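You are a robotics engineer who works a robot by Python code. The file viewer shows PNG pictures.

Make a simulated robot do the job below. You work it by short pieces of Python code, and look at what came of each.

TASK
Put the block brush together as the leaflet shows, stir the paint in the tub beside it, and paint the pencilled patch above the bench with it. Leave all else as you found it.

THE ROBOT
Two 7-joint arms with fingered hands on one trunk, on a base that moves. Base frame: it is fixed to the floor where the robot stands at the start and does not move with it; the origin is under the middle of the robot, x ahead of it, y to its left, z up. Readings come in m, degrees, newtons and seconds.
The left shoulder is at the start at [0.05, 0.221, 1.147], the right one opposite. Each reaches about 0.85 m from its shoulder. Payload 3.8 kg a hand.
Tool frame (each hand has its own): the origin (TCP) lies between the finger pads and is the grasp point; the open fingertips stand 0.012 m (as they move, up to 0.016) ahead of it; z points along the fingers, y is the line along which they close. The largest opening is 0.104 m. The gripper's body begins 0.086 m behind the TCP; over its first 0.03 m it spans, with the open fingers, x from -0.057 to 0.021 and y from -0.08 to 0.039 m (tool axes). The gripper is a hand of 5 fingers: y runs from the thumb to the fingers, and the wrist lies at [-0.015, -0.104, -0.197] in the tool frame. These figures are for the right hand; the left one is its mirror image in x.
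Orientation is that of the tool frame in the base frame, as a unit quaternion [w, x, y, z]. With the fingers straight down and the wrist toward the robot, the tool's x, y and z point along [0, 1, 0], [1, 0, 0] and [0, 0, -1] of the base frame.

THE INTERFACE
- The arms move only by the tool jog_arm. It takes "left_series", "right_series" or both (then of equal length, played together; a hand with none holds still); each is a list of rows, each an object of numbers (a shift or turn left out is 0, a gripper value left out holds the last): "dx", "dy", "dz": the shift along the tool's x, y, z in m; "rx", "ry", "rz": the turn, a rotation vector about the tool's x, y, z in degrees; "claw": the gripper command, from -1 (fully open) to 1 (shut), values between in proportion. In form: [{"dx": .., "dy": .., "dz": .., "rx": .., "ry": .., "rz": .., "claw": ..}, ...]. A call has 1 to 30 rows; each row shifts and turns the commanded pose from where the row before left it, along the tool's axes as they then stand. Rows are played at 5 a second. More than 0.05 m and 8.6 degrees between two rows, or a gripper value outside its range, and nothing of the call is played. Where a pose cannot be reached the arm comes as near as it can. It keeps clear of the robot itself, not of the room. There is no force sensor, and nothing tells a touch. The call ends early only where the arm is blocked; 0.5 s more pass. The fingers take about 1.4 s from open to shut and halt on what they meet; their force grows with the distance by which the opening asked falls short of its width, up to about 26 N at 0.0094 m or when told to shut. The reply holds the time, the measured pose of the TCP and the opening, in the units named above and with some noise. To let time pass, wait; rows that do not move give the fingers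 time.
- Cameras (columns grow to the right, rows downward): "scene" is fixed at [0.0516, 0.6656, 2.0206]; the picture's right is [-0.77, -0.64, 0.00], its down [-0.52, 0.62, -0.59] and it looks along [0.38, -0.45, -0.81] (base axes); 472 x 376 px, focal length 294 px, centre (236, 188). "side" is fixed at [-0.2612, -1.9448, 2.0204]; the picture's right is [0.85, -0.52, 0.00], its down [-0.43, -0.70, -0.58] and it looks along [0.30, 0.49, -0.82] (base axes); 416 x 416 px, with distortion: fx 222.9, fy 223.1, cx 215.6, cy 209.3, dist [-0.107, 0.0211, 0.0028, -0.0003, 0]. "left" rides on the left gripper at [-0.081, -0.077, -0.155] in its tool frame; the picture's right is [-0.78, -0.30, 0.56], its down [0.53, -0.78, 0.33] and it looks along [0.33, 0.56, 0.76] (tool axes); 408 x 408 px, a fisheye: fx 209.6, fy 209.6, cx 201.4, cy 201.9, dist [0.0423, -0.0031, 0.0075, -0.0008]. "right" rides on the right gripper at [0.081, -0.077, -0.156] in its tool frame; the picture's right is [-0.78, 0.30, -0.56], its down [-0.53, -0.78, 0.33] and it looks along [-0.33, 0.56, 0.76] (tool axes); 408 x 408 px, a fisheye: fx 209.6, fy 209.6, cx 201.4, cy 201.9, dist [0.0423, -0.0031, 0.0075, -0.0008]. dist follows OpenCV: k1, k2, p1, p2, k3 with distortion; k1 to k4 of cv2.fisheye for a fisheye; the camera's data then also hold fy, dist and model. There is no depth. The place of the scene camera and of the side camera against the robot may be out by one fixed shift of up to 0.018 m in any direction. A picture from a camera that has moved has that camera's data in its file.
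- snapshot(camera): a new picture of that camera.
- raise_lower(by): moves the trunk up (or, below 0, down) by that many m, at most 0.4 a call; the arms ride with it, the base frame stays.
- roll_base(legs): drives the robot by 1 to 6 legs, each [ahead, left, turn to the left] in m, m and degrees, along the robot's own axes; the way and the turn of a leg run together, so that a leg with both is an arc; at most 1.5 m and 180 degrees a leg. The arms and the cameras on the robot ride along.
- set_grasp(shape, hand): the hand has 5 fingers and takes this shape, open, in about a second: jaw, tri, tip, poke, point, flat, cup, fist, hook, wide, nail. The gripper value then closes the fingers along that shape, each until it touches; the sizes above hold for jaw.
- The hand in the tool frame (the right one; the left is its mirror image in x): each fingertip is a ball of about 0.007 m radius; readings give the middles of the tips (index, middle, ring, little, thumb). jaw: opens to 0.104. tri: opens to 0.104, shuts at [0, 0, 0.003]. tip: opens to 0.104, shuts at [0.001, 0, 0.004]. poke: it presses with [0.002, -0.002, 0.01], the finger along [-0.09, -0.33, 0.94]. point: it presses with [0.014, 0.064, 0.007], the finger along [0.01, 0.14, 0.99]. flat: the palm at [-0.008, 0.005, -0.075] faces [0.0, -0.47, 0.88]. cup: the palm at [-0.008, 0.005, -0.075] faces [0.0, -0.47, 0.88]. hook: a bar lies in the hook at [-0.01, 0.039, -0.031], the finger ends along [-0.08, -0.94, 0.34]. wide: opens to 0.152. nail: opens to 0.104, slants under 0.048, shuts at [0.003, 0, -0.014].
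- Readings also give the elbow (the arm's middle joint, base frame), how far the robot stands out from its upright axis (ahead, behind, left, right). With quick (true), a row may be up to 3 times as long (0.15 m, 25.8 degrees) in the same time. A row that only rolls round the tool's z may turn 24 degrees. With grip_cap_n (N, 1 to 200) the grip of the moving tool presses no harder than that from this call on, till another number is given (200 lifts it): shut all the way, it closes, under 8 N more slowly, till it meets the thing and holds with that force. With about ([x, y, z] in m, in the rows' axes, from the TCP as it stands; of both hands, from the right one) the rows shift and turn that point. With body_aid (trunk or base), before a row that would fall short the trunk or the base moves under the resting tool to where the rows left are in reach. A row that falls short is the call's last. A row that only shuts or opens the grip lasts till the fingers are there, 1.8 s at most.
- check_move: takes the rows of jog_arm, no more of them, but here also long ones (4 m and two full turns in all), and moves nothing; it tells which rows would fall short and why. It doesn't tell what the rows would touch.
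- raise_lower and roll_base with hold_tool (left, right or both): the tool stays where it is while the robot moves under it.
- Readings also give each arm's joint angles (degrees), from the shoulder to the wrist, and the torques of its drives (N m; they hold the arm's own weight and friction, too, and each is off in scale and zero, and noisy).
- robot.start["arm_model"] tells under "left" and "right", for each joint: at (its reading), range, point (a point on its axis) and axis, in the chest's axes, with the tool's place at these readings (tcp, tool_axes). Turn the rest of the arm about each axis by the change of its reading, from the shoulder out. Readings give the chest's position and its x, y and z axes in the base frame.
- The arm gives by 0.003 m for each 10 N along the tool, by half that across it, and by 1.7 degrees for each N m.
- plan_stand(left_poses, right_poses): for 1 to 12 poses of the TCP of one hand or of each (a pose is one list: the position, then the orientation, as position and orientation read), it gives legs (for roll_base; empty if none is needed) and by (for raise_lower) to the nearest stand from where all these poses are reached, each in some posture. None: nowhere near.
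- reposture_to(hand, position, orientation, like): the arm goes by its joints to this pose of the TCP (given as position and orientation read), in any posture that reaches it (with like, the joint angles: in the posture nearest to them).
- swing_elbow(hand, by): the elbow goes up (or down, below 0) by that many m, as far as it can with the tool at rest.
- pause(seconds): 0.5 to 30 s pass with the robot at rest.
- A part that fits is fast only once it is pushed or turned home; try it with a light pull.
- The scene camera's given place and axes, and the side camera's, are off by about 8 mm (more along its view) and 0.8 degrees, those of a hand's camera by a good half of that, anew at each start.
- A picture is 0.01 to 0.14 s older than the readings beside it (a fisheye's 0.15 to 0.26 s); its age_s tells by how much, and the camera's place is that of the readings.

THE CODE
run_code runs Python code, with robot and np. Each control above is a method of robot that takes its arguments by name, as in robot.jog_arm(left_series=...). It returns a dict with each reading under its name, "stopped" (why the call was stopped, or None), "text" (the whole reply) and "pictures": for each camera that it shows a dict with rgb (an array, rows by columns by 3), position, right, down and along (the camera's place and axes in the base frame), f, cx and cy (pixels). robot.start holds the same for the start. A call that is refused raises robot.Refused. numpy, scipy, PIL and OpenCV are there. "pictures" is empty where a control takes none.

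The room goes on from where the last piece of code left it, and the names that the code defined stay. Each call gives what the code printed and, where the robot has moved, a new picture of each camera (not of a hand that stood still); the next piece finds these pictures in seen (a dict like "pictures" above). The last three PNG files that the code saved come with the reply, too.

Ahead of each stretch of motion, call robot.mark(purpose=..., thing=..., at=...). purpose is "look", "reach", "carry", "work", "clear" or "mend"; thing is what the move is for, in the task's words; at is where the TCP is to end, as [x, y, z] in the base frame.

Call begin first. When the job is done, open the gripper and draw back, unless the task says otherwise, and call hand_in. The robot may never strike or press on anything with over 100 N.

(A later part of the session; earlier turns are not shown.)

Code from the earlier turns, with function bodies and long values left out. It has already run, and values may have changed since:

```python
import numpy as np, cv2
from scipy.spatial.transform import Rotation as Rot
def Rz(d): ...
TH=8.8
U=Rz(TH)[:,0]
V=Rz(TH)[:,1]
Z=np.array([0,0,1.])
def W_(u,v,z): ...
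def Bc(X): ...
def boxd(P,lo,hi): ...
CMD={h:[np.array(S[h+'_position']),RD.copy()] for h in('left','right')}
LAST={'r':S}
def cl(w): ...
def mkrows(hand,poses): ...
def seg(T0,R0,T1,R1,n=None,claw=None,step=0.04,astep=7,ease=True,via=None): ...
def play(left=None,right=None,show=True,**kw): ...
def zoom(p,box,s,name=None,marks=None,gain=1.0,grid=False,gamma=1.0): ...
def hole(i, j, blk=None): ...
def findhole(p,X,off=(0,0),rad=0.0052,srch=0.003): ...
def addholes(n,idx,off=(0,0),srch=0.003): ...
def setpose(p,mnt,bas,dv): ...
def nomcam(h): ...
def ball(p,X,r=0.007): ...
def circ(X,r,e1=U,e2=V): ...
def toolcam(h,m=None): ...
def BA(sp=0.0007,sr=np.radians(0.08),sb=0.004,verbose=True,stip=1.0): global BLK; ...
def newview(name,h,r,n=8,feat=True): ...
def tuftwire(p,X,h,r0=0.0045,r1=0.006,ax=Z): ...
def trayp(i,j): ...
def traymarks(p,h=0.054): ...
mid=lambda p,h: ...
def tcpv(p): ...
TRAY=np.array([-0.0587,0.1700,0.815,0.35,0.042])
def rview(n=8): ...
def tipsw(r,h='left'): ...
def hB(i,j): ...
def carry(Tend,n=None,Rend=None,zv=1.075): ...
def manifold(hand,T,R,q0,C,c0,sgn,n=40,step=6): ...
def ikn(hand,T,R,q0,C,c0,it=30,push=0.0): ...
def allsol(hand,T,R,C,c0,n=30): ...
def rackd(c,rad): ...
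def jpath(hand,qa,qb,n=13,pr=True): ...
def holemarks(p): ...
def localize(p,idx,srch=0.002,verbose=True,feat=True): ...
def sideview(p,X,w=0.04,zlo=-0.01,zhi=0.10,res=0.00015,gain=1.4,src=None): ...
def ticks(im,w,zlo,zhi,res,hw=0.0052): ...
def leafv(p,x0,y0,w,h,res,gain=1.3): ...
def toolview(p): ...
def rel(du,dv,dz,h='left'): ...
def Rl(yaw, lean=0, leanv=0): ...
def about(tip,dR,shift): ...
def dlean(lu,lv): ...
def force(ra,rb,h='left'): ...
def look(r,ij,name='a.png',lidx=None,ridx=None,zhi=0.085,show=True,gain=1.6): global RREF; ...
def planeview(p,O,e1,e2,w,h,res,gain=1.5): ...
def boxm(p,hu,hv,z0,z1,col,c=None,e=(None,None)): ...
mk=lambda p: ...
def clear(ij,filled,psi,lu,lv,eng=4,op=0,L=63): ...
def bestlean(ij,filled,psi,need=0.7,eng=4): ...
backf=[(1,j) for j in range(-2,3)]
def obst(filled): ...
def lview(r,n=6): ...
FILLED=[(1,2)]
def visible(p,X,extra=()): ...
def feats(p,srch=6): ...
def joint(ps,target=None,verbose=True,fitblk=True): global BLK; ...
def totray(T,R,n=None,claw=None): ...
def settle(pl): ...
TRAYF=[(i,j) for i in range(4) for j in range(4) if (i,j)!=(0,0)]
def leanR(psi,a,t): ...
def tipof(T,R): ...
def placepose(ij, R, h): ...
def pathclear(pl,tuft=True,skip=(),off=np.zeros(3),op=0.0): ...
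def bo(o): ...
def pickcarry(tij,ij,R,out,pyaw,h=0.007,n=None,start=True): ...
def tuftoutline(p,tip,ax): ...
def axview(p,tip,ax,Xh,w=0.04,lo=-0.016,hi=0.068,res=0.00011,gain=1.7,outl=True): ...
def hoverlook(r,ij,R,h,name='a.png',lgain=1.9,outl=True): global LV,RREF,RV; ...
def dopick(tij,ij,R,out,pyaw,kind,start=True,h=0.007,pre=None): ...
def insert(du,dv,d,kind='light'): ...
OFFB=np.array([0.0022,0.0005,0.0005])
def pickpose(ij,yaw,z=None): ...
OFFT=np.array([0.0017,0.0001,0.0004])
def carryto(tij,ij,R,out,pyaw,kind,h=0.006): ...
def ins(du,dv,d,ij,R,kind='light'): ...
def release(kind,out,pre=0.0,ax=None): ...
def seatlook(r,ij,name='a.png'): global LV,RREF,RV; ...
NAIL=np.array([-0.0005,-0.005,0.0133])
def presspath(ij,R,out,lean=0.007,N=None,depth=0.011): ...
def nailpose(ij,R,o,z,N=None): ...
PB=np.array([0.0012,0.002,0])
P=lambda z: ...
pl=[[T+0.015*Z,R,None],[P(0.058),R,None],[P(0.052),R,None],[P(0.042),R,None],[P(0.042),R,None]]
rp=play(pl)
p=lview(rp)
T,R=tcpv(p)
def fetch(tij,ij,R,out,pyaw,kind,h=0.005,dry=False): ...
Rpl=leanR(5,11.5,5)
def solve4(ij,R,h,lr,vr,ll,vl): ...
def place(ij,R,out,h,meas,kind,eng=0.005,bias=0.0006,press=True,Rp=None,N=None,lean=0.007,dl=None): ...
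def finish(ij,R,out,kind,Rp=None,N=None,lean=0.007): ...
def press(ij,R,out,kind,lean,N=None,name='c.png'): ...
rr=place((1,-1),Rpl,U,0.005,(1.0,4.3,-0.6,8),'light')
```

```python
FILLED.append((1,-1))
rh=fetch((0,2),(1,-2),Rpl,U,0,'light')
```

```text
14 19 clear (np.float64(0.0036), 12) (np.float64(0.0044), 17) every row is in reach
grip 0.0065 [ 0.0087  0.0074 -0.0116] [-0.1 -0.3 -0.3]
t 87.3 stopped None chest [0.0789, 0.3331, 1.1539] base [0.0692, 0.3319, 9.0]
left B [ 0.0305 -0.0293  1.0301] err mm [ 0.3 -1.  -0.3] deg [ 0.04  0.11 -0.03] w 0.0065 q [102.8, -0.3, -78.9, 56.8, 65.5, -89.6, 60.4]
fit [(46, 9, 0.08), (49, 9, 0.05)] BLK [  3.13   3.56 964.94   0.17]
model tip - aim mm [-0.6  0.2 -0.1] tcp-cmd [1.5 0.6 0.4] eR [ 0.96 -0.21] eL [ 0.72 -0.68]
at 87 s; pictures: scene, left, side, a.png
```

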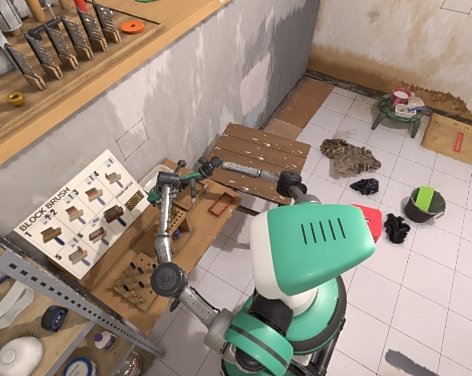

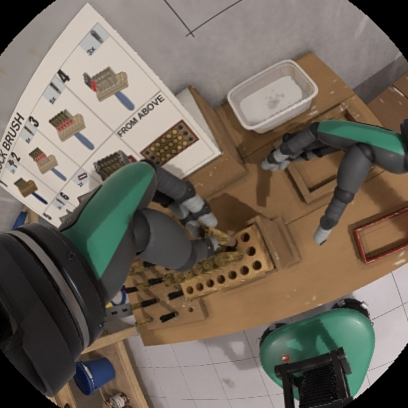

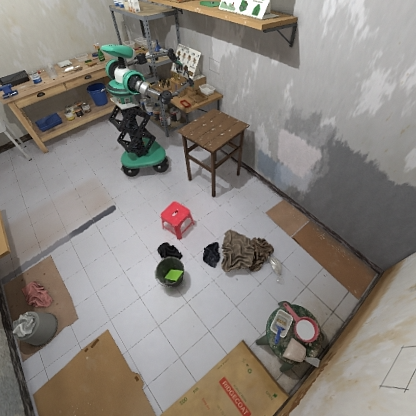

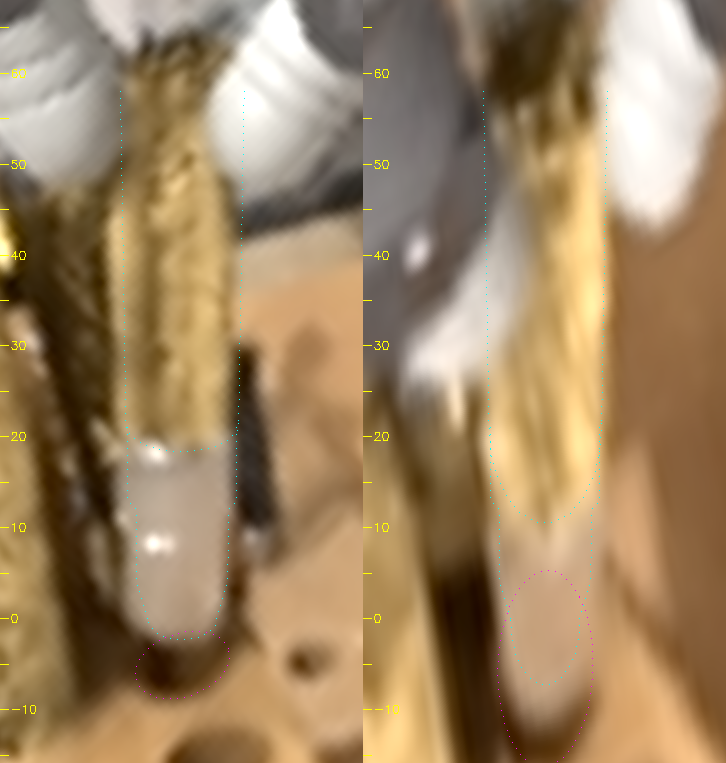

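```python
rr=place((1,-2),Rpl,U,0.005,(-0.75,-0.2,-0.1,-2.7),'light')
```

```text
lateral [-1.07 -1.13] along 0.55 res [-0.08 -0.04  0.06  0.1 ]
fit [(48, 9, 0.09), (48, 9, 0.11)] BLK [  3.09   3.57 964.94   0.21]
model tip - aim mm [1.3 1.8 0.3] tcp-cmd [1.8 1.1 1.6] eR [ 0.96 -0.21] eL [ 0.73 -0.67]
force [ 0.3  0.9 -0.4] short mm 1.2
fit [(53, 9, 0.07), (47, 9, 0.09)] BLK [  3.15   3.62 964.94   0.18]
at 90 s; pictures: scene, left, side, b.png, a.png
```

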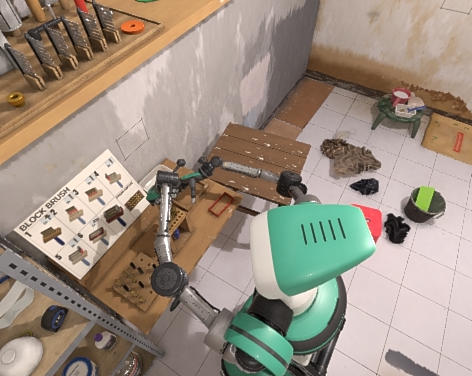

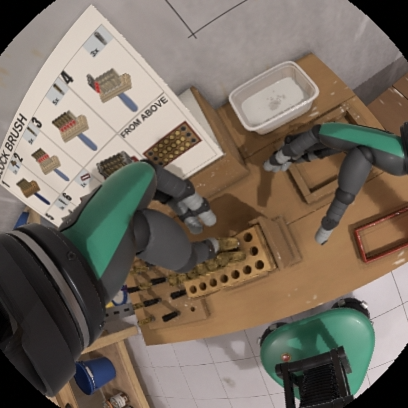

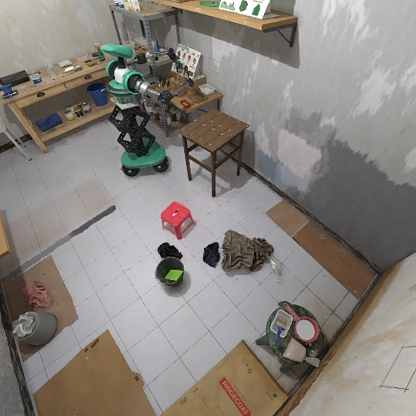

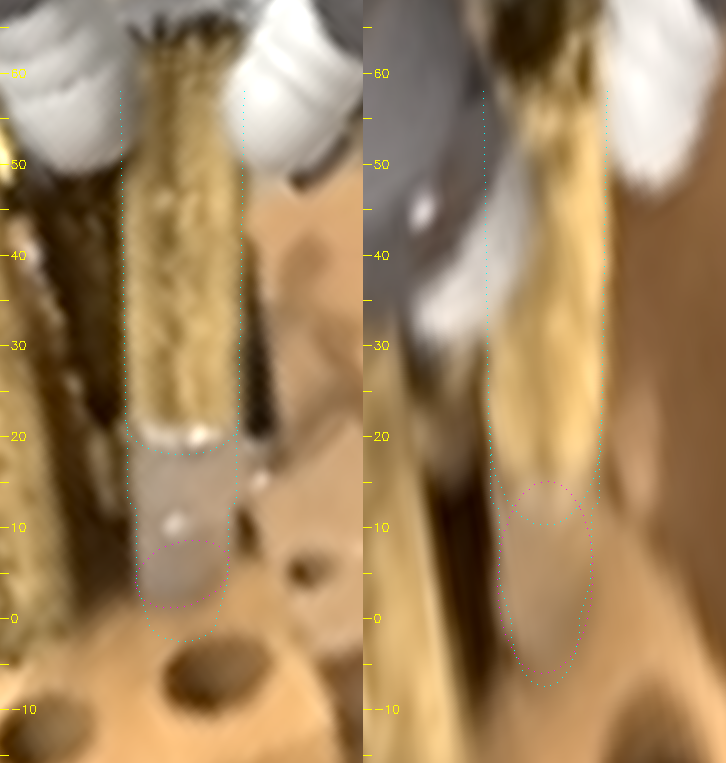

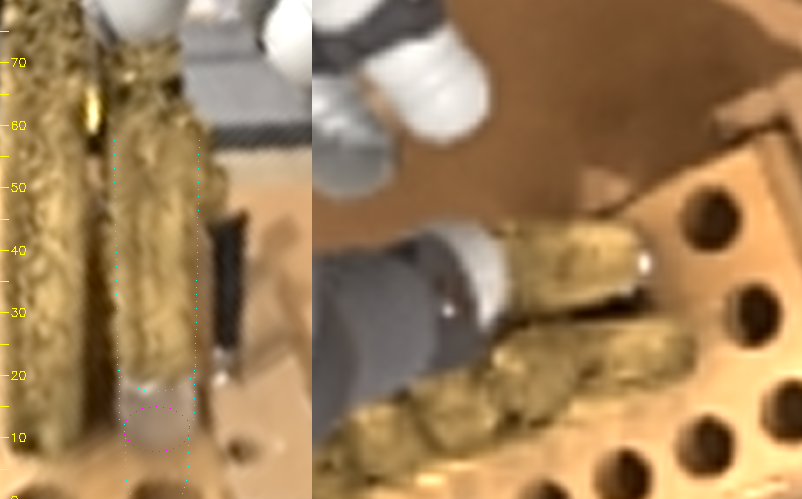

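```python
def presspath(ij,R,out,lean=0.007,N=None,depth=0.011):
    T,R0=CMD['left']; zz=0.0655 if lean else 0.059; P=lambda o,z:nailpose(ij,R,out*o,z,N)
    pl=[]
    if P(lean,zz)[2]-T[2]>0.003: pl=[[np.r_[T[:2],P(lean,zz)[2]],R0,None]]
    pl+=[[P(lean,zz),R,1.0],[P(lean,zz-0.0015),R,None]]
    if lean: pl+=[[P(lean*0.85,0.058),R,None],[P(lean*0.4,0.0545),R,None]]
    return pl+[[P(0.0005,0.052),R,None],[P(0.0005,0.053-depth),R,None],[P(0.0005,0.053-depth),R,None]]
def pressnext(ij,R,out,kind,N=None,depth=0.011):
    T,R0=CMD['left']; P=lambda z:nailpose(ij,R,0.0005*out,z,N)
    pl=[[T+0.015*Z,R0,None],[P(0.058),R,None],[P(0.052),R,None],[P(0.053-depth),R,None],[P(0.053-depth),R,None]]
    robot.mark(purpose='work',thing='press the '+kind+' tuft home',at=pl[-1][0].tolist())
    r=play(pl,show=False); p=lview(r); joint([p],fitblk=False,verbose=False); T,Rr=tcpv(p); nl=(Bc(T+Rr@(NAIL if N is None else N))-hB(*ij))*1000; F=force(RFREE,r)
    print('press',ij,'force',F,'nail',np.round(nl,1)); return 11<F[2]<25 and 48.5<nl[2]<53.2 and np.hypot(*nl[:2])<5
RFREE=rr
ok=press((1,-2),Rpl,U,'light',0.0)
if ok: ok=pressnext((1,-1),Rpl,U,'light')
print(ok)
def clearL(ij,filled,psi,a,t,L=61,eng=5): 
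    lu,lv=a*np.cos(np.radians(t)),a*np.sin(np.radians(t)); return min(clear(ij,filled,psi,lu,lv,eng,0,L),clear(ij,filled,psi,lu,lv,eng,3,L)+1.0)
def scan(ij,filled,psis,need=0.8):
    o=[]
    for psi in psis:
        for a in np.arange(0,15,0.5):
            m,t=max((clearL(ij,filled,psi,a,t),t) for t in range(0,360,10))
            if m>=need: o.append((psi,float(a),t)); break
    return o
print('ref back',clearL((1,0),[(1,1)],5,11.5,5))
print('first',scan((-1,2),backf,[-105,-90,-30,-15,0,15]))
print('next',scan((-1,0),backf+[(-1,1)],[-75,-60,-45,-30,-15,0]))
```

```text
fit [(50, 9, 0.1), (46, 9, 0.07)] BLK [  3.17   3.65 964.94   0.21]
press force [ 1.  -1.3 14.1] nail [ 0.   0.9 50.9]
press (1, -1) force [ 3.1  1.  14.2] nail [ 2.1  2.5 51. ]
True
ref back 0.15753169077725726
first [(-105, 2.5, 170), (-90, 5.5, 180), (-30, 14.0, 200), (-15, 10.5, 140), (0, 11.0, 170), (15, 12.5, 190)]
next [(-75, 10.5, 210), (-60, 11.0, 190), (-45, 13.5, 170), (-30, 14.0, 190), (-15, 13.0, 200)]
at 93 s; pictures: scene, left, side, c.png
```

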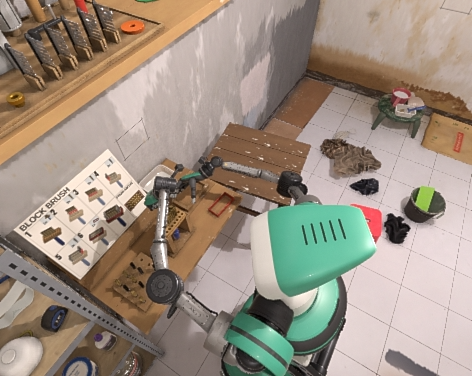

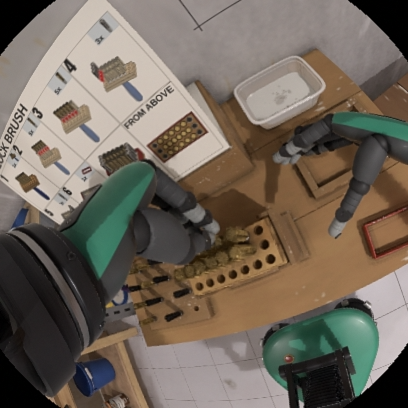

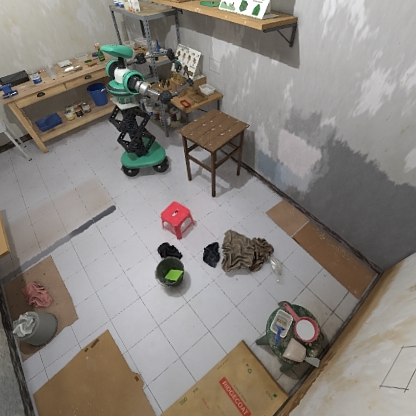

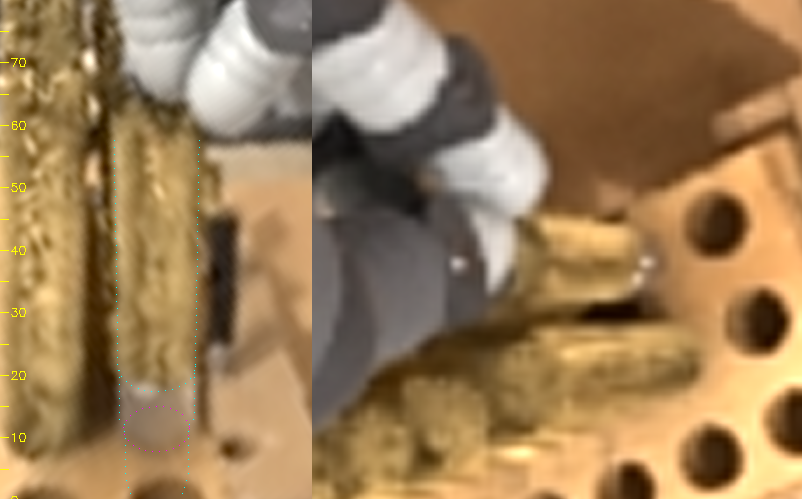

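```python
def seg2(T0,R0,T1,R1,via,claw=None,step=0.042,astep=8.2,r0=0.0,r1=1.0):
    ctrl=[np.asarray(T0)]+[np.asarray(v) for v in via]+[np.asarray(T1)]; tt=np.linspace(0,1,200); Pn=[np.outer(np.ones(200),c) for c in ctrl]
    while len(Pn)>1: Pn=[(1-tt)[:,None]*a+tt[:,None]*b for a,b in zip(Pn[:-1],Pn[1:])]
    Pn=Pn[0]; sl=np.r_[0,np.cumsum(np.linalg.norm(np.diff(Pn,axis=0),axis=1))]; L=sl[-1]; rv=Rot.from_matrix(R0.T@R1).as_rotvec(); ang=np.degrees(np.linalg.norm(rv))
    f=sl/L; g=np.clip((f-r0)/(r1-r0),0,1); ease=1+0.7*np.exp(-f/0.08)+0.9*np.exp(-(1-f)/0.08)
    cost=np.r_[0,np.cumsum(np.maximum(np.diff(sl)/step*ease[1:],np.diff(g)*ang/astep))]; n=int(np.ceil(cost[-1])); out=[]
    for i in range(1,n+1):
        c=cost[-1]*i/n; out.append([np.array([np.interp(c,cost,Pn[:,k]) for k in range(3)]),R0@Rot.from_rotvec(rv*np.interp(c,cost,g)).as_matrix(),claw if i==1 else None])
    return out
HSc=np.array([[-0.015,-0.104,-0.197,0.052],[-0.015,-0.071,-0.153,0.042],[-0.017,-0.03,-0.105,0.043],[-0.017,0.01,-0.075,0.042],[0,-0.035,-0.04,0.022],[0,0.02,-0.02,0.025],[0.081,-0.077,-0.156,0.028]])
def roomclear(pl):
    d=9
    for P in pl:
        c=P[0]+(HSc[:,:3]*[-1,1,1])@P[1].T; b=Bc(c)
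        d=min(d,(boxd(b,np.array([-0.04,0.385,0]),np.array([0.4,1.3,1.7]))-HSc[:,3]).min())
        for k in range(6): d=min(d,(boxd(b,np.array([0.155+k*0.026,-0.06,0.8]),np.array([0.4,0.4,0.915+(k+1)*0.042]))-HSc[:,3]).min())
    return round(d,3)
def pickcarry(tij,ij,R,out,pyaw,h=0.007,n=None,start=False):
    Tp,Rp=pickpose(tij,pyaw); Tp=Tp-bo(OFFT)
    pl=[[Tp,Rp,1.0],[Tp+0.001*Z,Rp,None],[Tp+0.008*Z,Rp,None],[Tp+0.026*Z,Rp,None]]
    Th=placepose(ij,R,h)-bo(OFFB); b0=Bc(Tp); Tm=Th+0.012*out+0.012*Z
    vv=Tm+0.035*out+0.03*Z; bv=Bc(vv)
    if out@V<-0.5: vias=[W_(b0[0],b0[1],1.04),W_(bv[0],0.14,1.13),W_(bv[0],bv[1]-0.01,1.14)]
    else: vias=[W_(b0[0],b0[1],1.03),W_(bv[0],max(bv[1]+0.07,0.13),bv[2]+0.02),vv]
    pl+=seg2(pl[-1][0],Rp,Tm,R,vias,r0=0.25 if tij[1]>=2 else 0.1)
    return pl+[[Th+0.003*out+0.003*Z,R,None],[Th,R,None],[Th,R,None]]
def fetch(tij,ij,R,out,pyaw,kind,h=0.005,dry=False):
    Tp,Rp=pickpose(tij,pyaw); Tp=Tp-bo(OFFT); T0,R0=CMD['left']; b0=Bc(T0); be=Bc(Tp)
    z1=max(b0[2]+0.006,1.046); P1=[W_(b0[0],b0[1],z1),R0,None]
    go=[P1]+seg2(P1[0],R0,Tp+0.02*Z,Rp,[W_(b0[0],max(b0[1]+0.08,0.15),z1+0.03),W_(be[0],be[1],1.02)],claw=cl(0.026),r1=0.72 if tij[1]>=2 else 0.9)+[[Tp+0.005*Z,Rp,None],[Tp,Rp,None]]
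    pl=pickcarry(tij,ij,R,out,pyaw,h=h,start=False); keep=CMD['left']; CMD['left']=P1[:2]
    c1=pathclear(go[1:],tuft=False,skip=[tij],off=bo(OFFT),op=0.009); CMD['left']=[Tp,Rp]
    c2=pathclear(pl,skip=[tij],off=bo(OFFB)); CMD['left']=keep; rc=roomclear(go+pl)
    txt=robot.check_move(left_series=mkrows('left',(go[:-1:2]+[go[-1]]+pl[3:-2])[:30]))['text'].split('\n')[0]
    print(len(go),len(pl),'clear',c1,c2,rc,txt)
    if dry or c1[0]<0.0005 or c2[0]<0.0005 or rc<0.012 or 'every row' not in txt: return None
    robot.mark(purpose='reach',thing=kind+' tuft in the tray',at=Tp.tolist())
    ra=play(go+pl[:1],grip_cap_n=8,show=False); ft=np.array(ra['left_fingertips'])
    print('grip',ra['left_gripper_width'],ft[[0,1,4],1],np.round((Bc(np.array(ra['left_position']))-Bc(CMD['left'][0]))*1000,1))
    if ra['stopped'] or ra['left_gripper_width']<0.003 or ra['left_gripper_width']>0.011 or abs(ft[0,1]-ft[1,1])>0.006:
        print('CHECK GRIP'); p=lview(ra); zoom(p,(180,200,250,270),6,'a.png',gain=2.0); return ra
    TRAYF.remove(tij)
    robot.mark(purpose='carry',thing=kind+' tuft to its hole in the block',at=pl[-1][0].tolist())
    r=play(pl[1:]); hoverlook(r,ij,R,h); return r
PZ=0.8695; LT=0.0622
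Rf=leanR(-68,10.8,200); outf=np.cos(np.radians(200))*U+np.sin(np.radians(200))*V
print(clearL((-1,2),backf,-68,10.8,200),[clearL((-1,j),backf+[(-1,j+1)],-68,10.8,200) for j in(1,0,-1,-2)])
rh=fetch((2,2),(-1,2),Rf,outf,0,'light')
```

```text
1.2278176463125154 [np.float64(1.2804263201856028), np.float64(1.1571895912190762), np.float64(1.1007141923942436), np.float64(2.5310777627884473)]
13 19 clear (np.float64(0.0029), 11) (np.float64(0.0049), 18) 0.071 every row is in reach
grip 0.0056 [ 0.0096  0.0091 -0.0118] [0.7 0.2 0.2]
t 100.7 stopped None chest [0.079, 0.3342, 1.1525] base [0.0692, 0.3319, 9.0]
left B [-0.0273  0.0348  1.0312] err mm [2.2 0.8 0.7] deg [ 0.4  -0.06  0.13] w 0.0039 q [95.7, 31.4, -74.0, 95.1, 82.7, -66.8, -7.6]
fit [(46, 9, 0.09), (37, 7, 0.09)] BLK [  2.99   3.8  964.94   0.41]
model tip - aim mm [-0.   1.4  1.8] tcp-cmd [1.5 1.7 2.3] eR [0.97 0.17] eL [-0.42 -0.9 ]
at 101 s; pictures: scene, left, side, a.png
```

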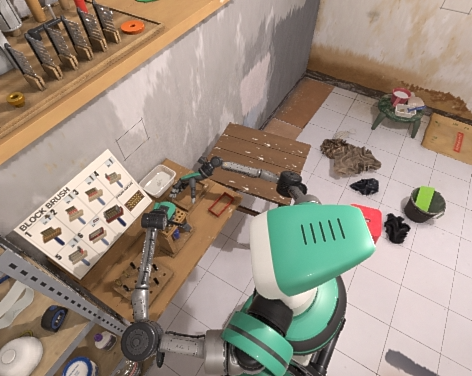

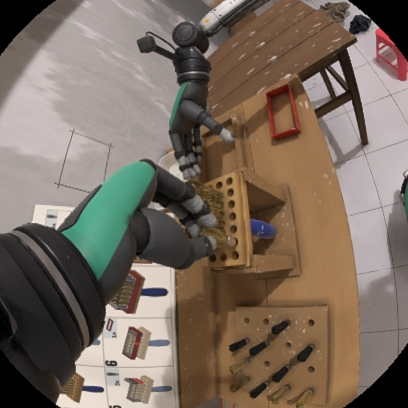

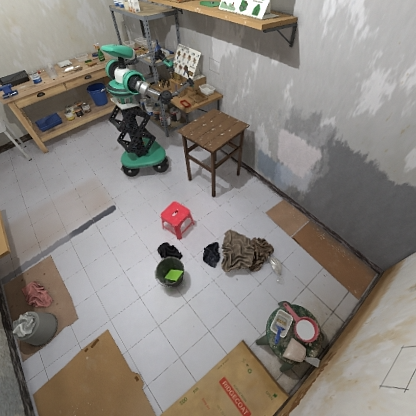

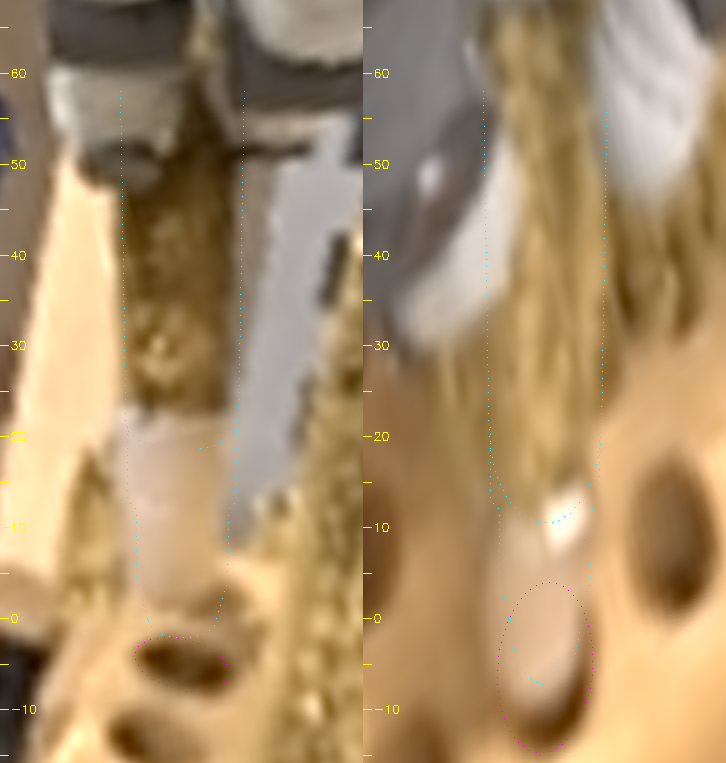

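```python
rr=place((-1,2),Rf,outf,0.005,(-1.0,3.1,-1.0,-0.8),'light',bias=0.0004)
```

```text
lateral [-1.2   1.61] along 2.17 res [ 0.09  0.04  0.07 -0.11]
fit [(40, 9, 0.12), (49, 7, 0.13)] BLK [  3.3    3.87 964.94   0.36]
model tip - aim mm [ 1.5 -0.4 -1.2] tcp-cmd [2.1 1.7 1.2] eR [0.97 0.16] eL [-0.41 -0.9 ]
force [ 0.1 -2.3  0.8] short mm -1.0
fit [(38, 9, 0.11), (51, 7, 0.1)] BLK [  5.03   2.86 964.94   1.02]
at 104 s; pictures: scene, left, side, b.png, a.png
```

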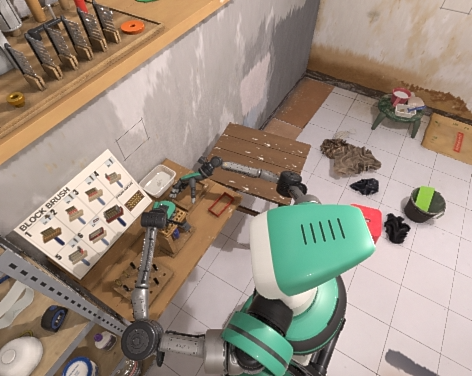

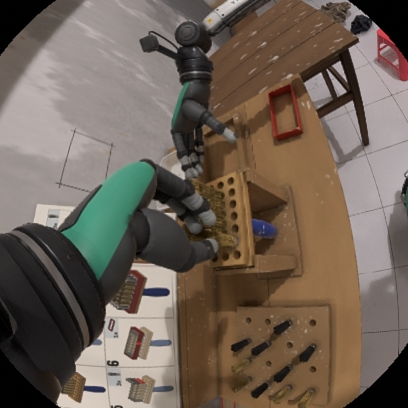

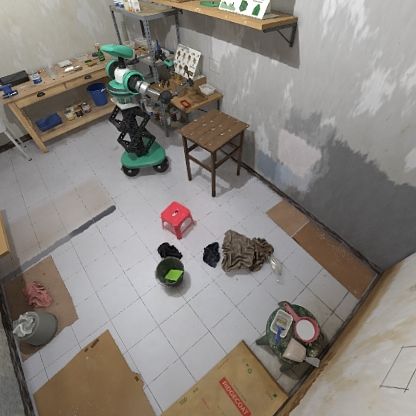

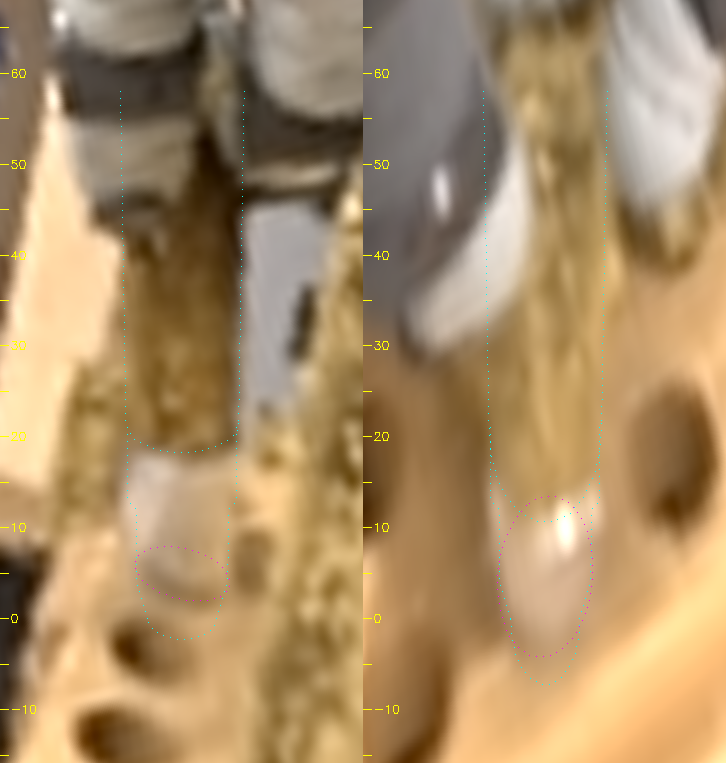

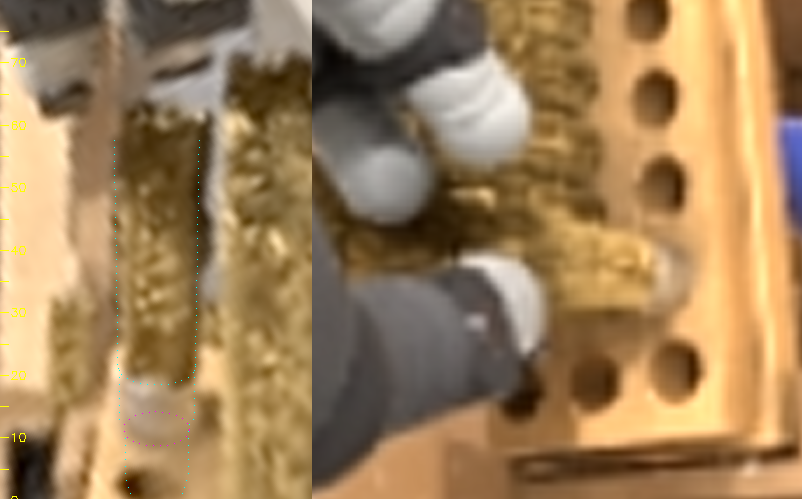

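```python
FILLED.append((-1,2)); OFFB=np.array([0.002,0.0014,0.0012]); Rf=leanR(-68,11.3,200)
rh=fetch((3,2),(-1,1),Rf,outf,0,'light')
```

```text
15 19 clear (np.float64(0.0124), 0) (np.float64(0.0054), 18) 0.041 every row is in reach
grip 0.0054 [ 0.0078  0.0105 -0.0108] [0.  1.  0.9]
t 112.4 stopped None chest [0.0785, 0.3347, 1.1528] base [0.0692, 0.3319, 9.0]
left B [-0.0282  0.0142  1.0309] err mm [-0.  -1.2  1.2] deg [0.17 0.15 0.3 ] w 0.0055 q [96.2, 28.6, -75.2, 94.1, 80.6, -66.0, -4.6]
fit [(38, 8, 0.09), (52, 6, 0.13)] BLK [  5.08   2.94 964.94   1.04]
model tip - aim mm [-2.1 -0.4 -0.2] tcp-cmd [-0.1  0.8  1. ] eR [0.96 0.18] eL [-0.39 -0.91]
at 112 s; pictures: scene, left, side, a.png
```

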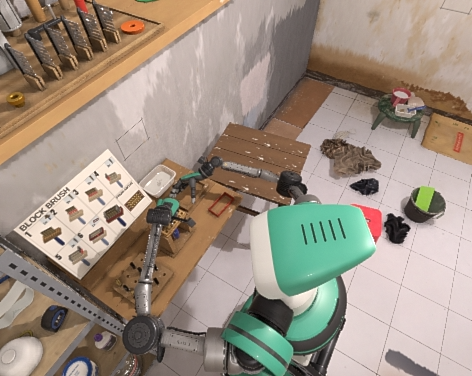

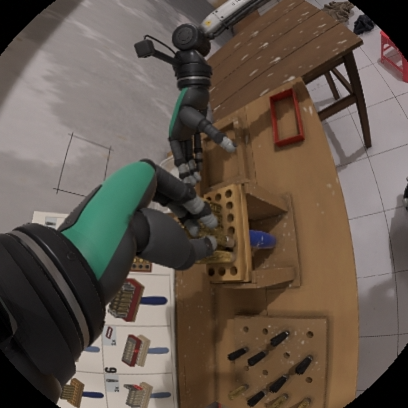

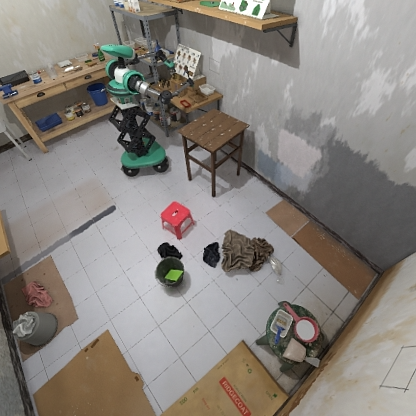

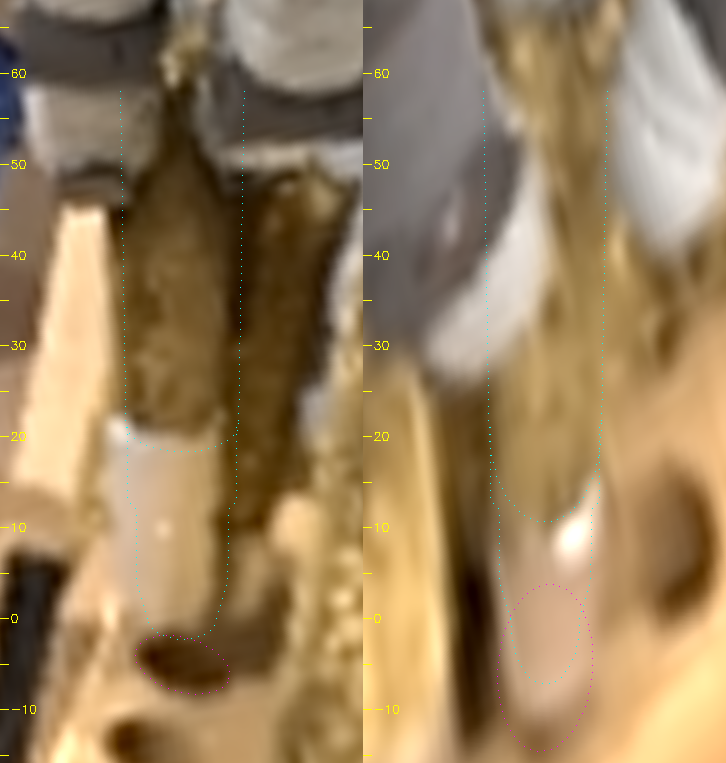

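```python
rr=place((-1,1),Rf,outf,0.005,(-2.0,1.3,0.3,-1.8),'light',bias=0.0004,eng=0.0045)
```

```text
lateral [-1.89  0.38] along 0.98 res [ 0.18  0.08  0.13 -0.22]
fit [(40, 8, 0.19), (50, 6, 0.16)] BLK [  5.62   3.22 964.94   1.05]
model tip - aim mm [ 1.4  0.1 -2.9] tcp-cmd [ 1.9  2.3 -1.1] eR [0.97 0.17] eL [-0.4  -0.91]
force [-0.6 -0.1  0. ] short mm -2.1
fit [(40, 8, 0.12), (51, 6, 0.11)] BLK [  5.58   2.88 964.94   0.6 ]
at 116 s; pictures: scene, left, side, b.png, a.png
```

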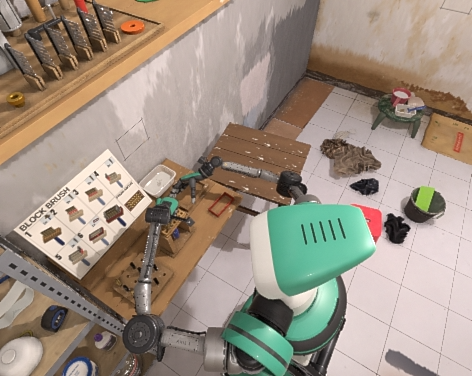

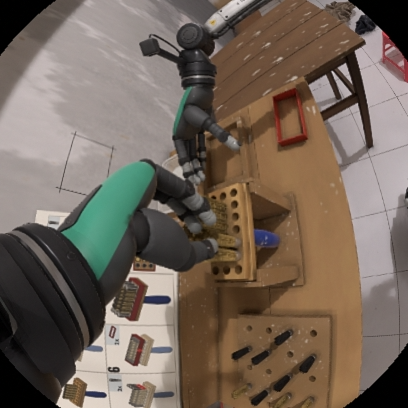

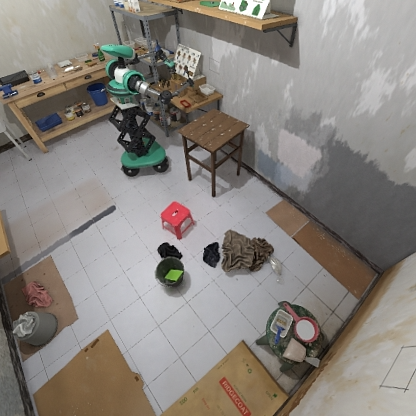

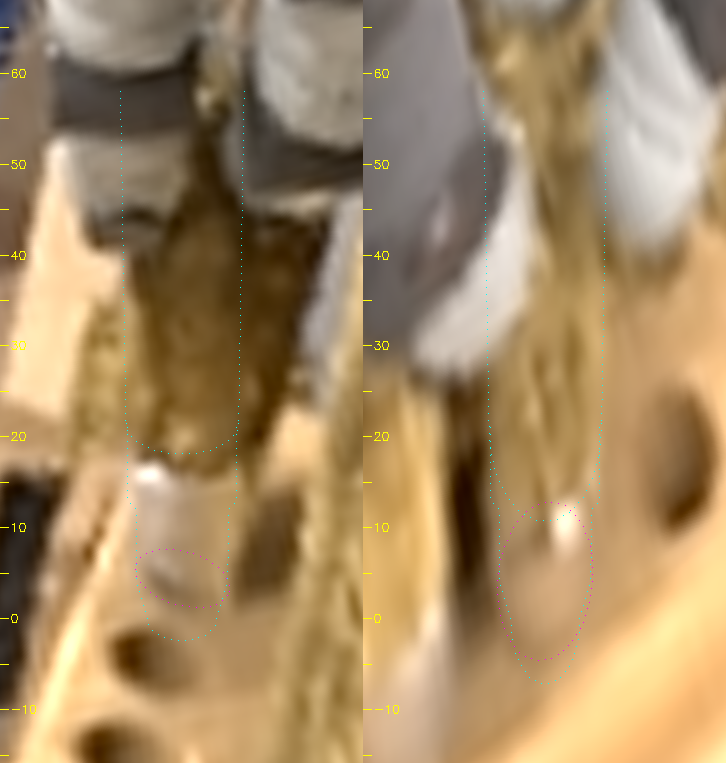

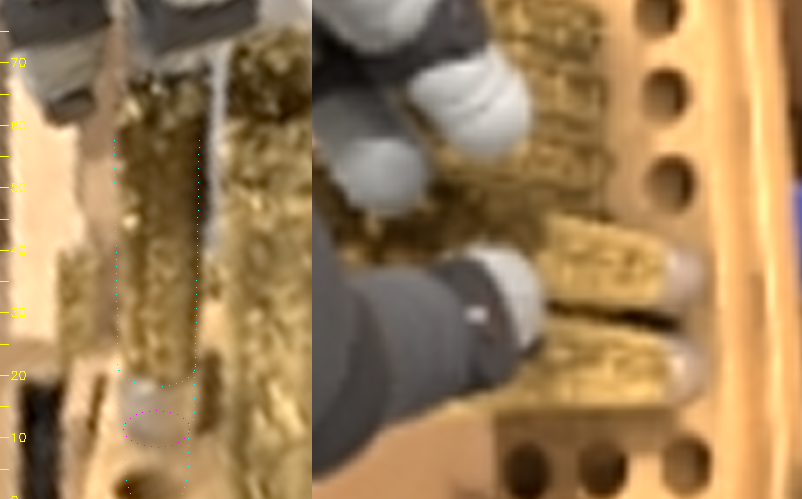

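```python
FILLED.append((-1,1))
rh=fetch((0,3),(-1,0),Rf,outf,0,'light')
```

```text
15 19 clear (np.float64(0.0038), 13) (np.float64(0.0054), 17) 0.032 every row is in reach
grip 0.0056 [ 0.0058  0.0117 -0.01  ] [ 1.  -0.6  0.2]
t 124.2 stopped None chest [0.0798, 0.3333, 1.1539] base [0.0692, 0.3319, 9.0]
left B [-0.0252 -0.0008  1.0283] err mm [ 2.1  0.1 -1.4] deg [-0.11 -0.03  0.02] w 0.0053 q [95.4, 25.8, -74.5, 92.3, 79.0, -66.3, -4.1]
fit [(28, 7, 0.11), (51, 5, 0.11)] BLK [  5.45   2.77 964.94   0.64]
model tip - aim mm [ 0.6  1.  -1.2] tcp-cmd [ 2.2  2.2 -0. ] eR [0.96 0.19] eL [-0.41 -0.9 ]
at 124 s; pictures: scene, left, side, a.png
```

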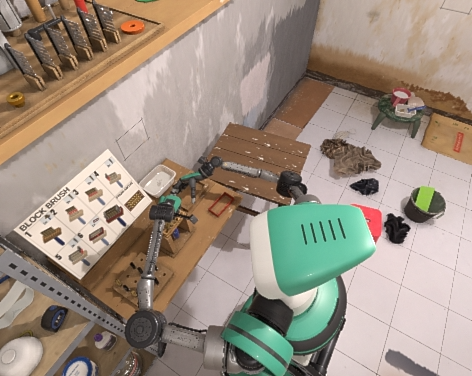

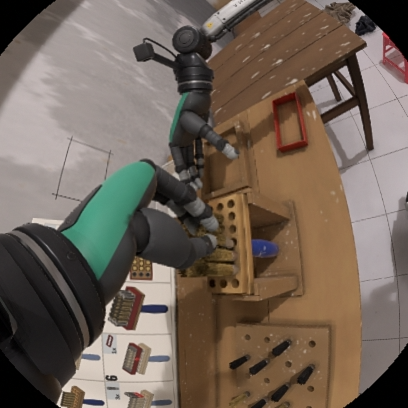

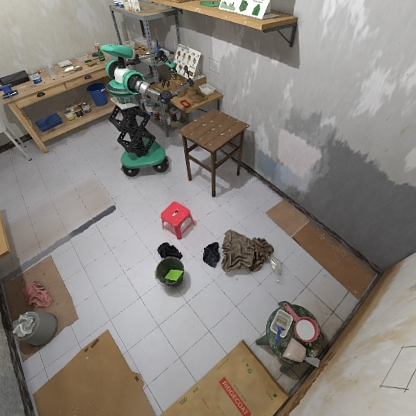

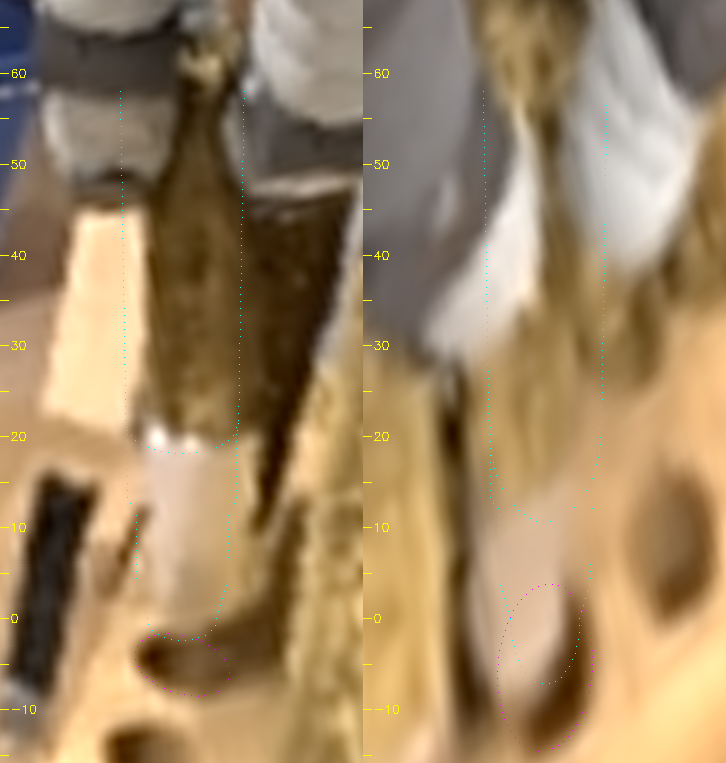

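```python
rr=place((-1,0),Rf,outf,0.005,(2.1,1.3,-2.9,0.8),'light',bias=0.0004,eng=0.0045)
```

```text
lateral [1.6  2.43] along -0.01 res [-0.01 -0.01 -0.01  0.02]
fit [(35, 7, 0.11), (50, 5, 0.1)] BLK [  5.57   2.96 964.94   0.51]
model tip - aim mm [-0.4 -2.2 -2.9] tcp-cmd [ 3.2  2.1 -1.3] eR [0.96 0.19] eL [-0.38 -0.91]
force [-1.8  2.7 -0.1] short mm -1.3
fit [(40, 7, 0.07), (52, 5, 0.13)] BLK [  5.73   2.9  964.94   0.65]
at 127 s; pictures: scene, left, side, b.png, a.png
```

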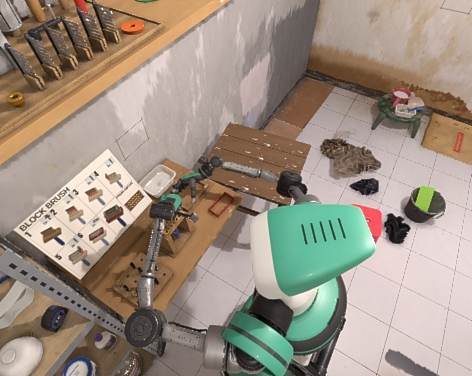

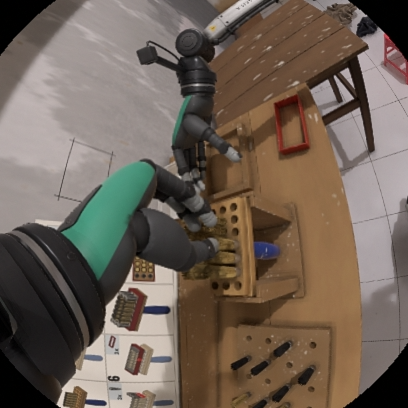

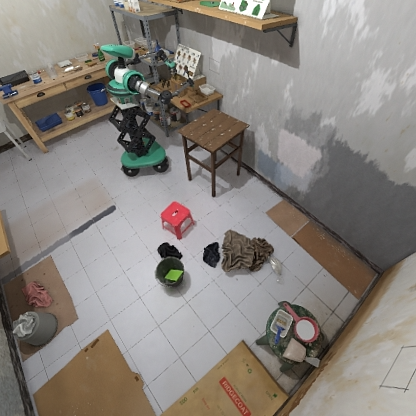

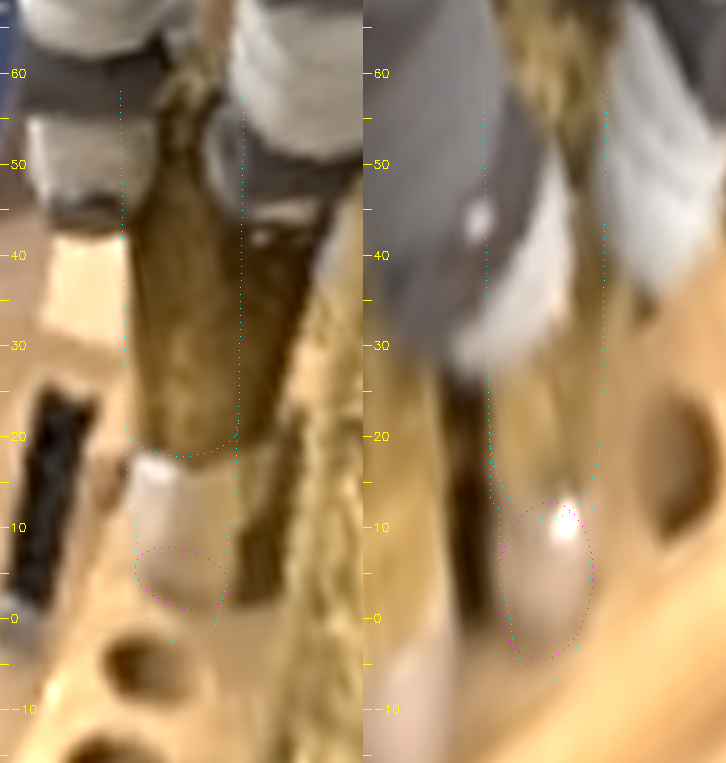

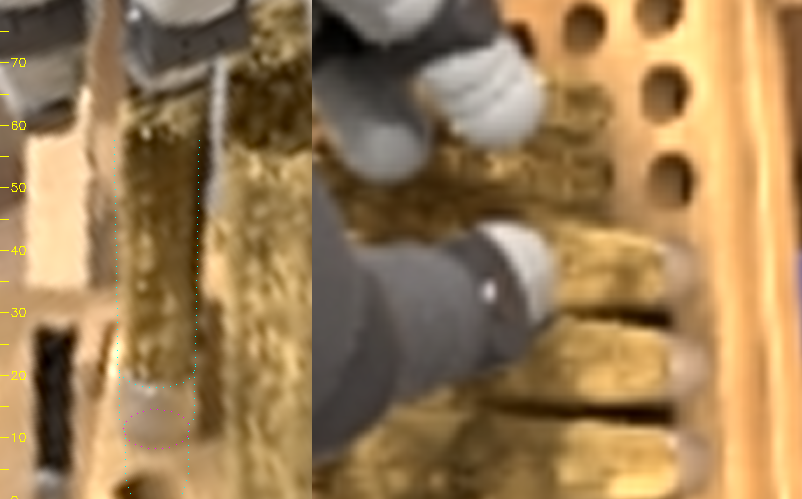

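```python
FILLED.append((-1,0)); TRAY[1]+=0.0002
def trayp(i,j): return W_(*TRAY[:3])+Rz(TH+TRAY[3])@np.array([i*0.042,j*0.0423,0])
OFFB=np.array([0.002,0.0016,0.0004])
rh=fetch((1,3),(-1,-1),Rf,outf,0,'light')
```

```text
15 19 clear (np.float64(0.0038), 13) (np.float64(0.0054), 17) 0.03 every row is in reach
grip 0.0055 [ 0.0106  0.0105 -0.0111] [ 1.9  0.6 -0.8]
t 136.0 stopped None chest [0.0786, 0.3332, 1.1522] base [0.0692, 0.3319, 9.0]
left B [-0.025  -0.0171  1.0309] err mm [2.  0.5 0.4] deg [ 0.06 -0.24  0.16] w 0.0046 q [96.7, 23.2, -75.7, 90.3, 78.8, -65.8, -2.8]
fit [(42, 5, 0.07), (52, 4, 0.11)] BLK [  5.73   2.88 964.94   0.65]
model tip - aim mm [ 1.8  1.3 -0.4] tcp-cmd [ 3.4  2.8 -0.1] eR [0.96 0.2 ] eL [-0.41 -0.9 ]
at 136 s; pictures: scene, left, side, a.png
```

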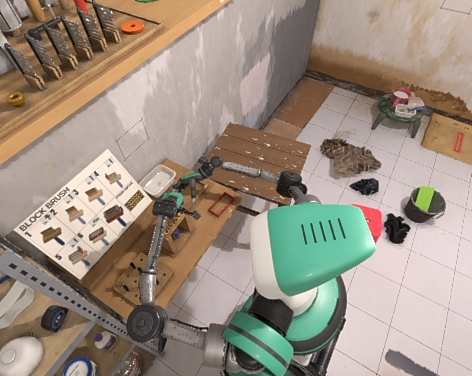

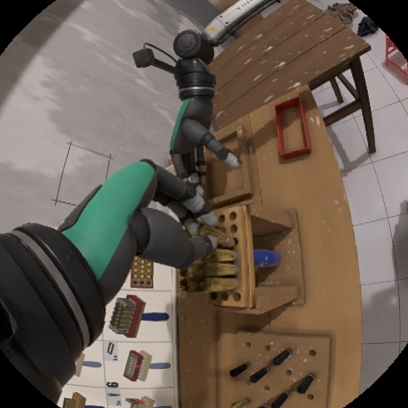

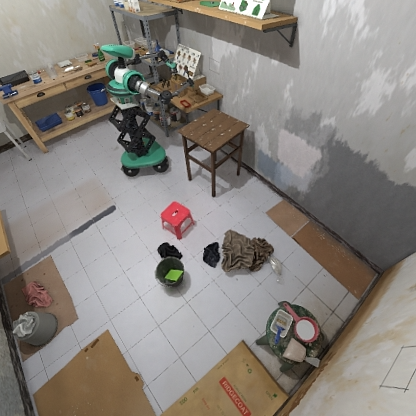

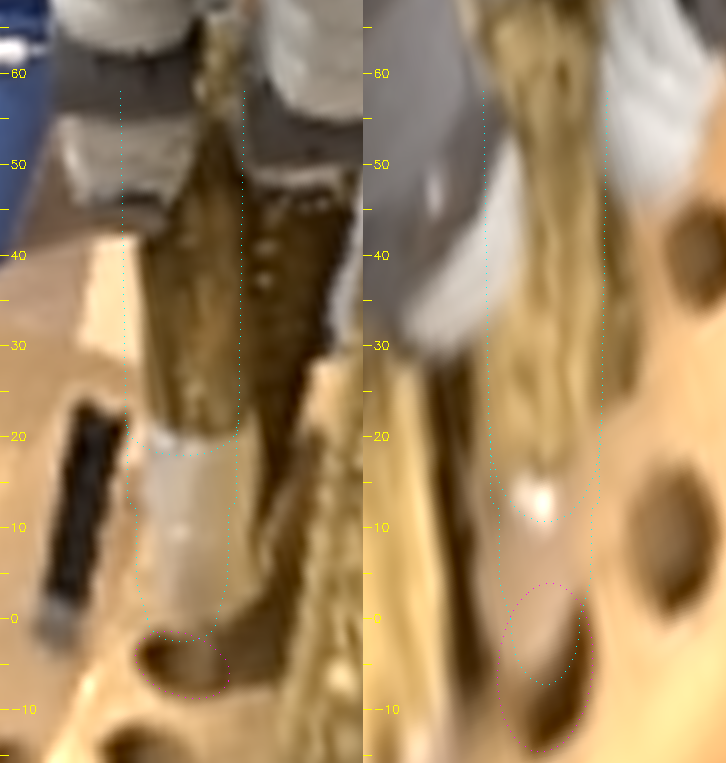

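```python
rr=place((-1,-1),Rf,outf,0.005,(2.4,1.5,-2.0,2.5),'light',bias=0.0007,eng=0.004)
```

```text
lateral [1.97 1.38] along 0.78 res [-0.15 -0.06 -0.11  0.17]
fit [(37, 5, 0.08), (52, 4, 0.12)] BLK [  5.77   2.74 964.94   0.57]
model tip - aim mm [-1.4 -0.9 -0.2] tcp-cmd [2.6 2.1 1.3] eR [0.96 0.2 ] eL [-0.38 -0.91]
force [-0.3  0.8  0.4] short mm 1.5
fit [(41, 5, 0.13), (52, 4, 0.12)] BLK [  5.74   2.86 964.94   0.68]
at 139 s; pictures: scene, left, side, b.png, a.png
```

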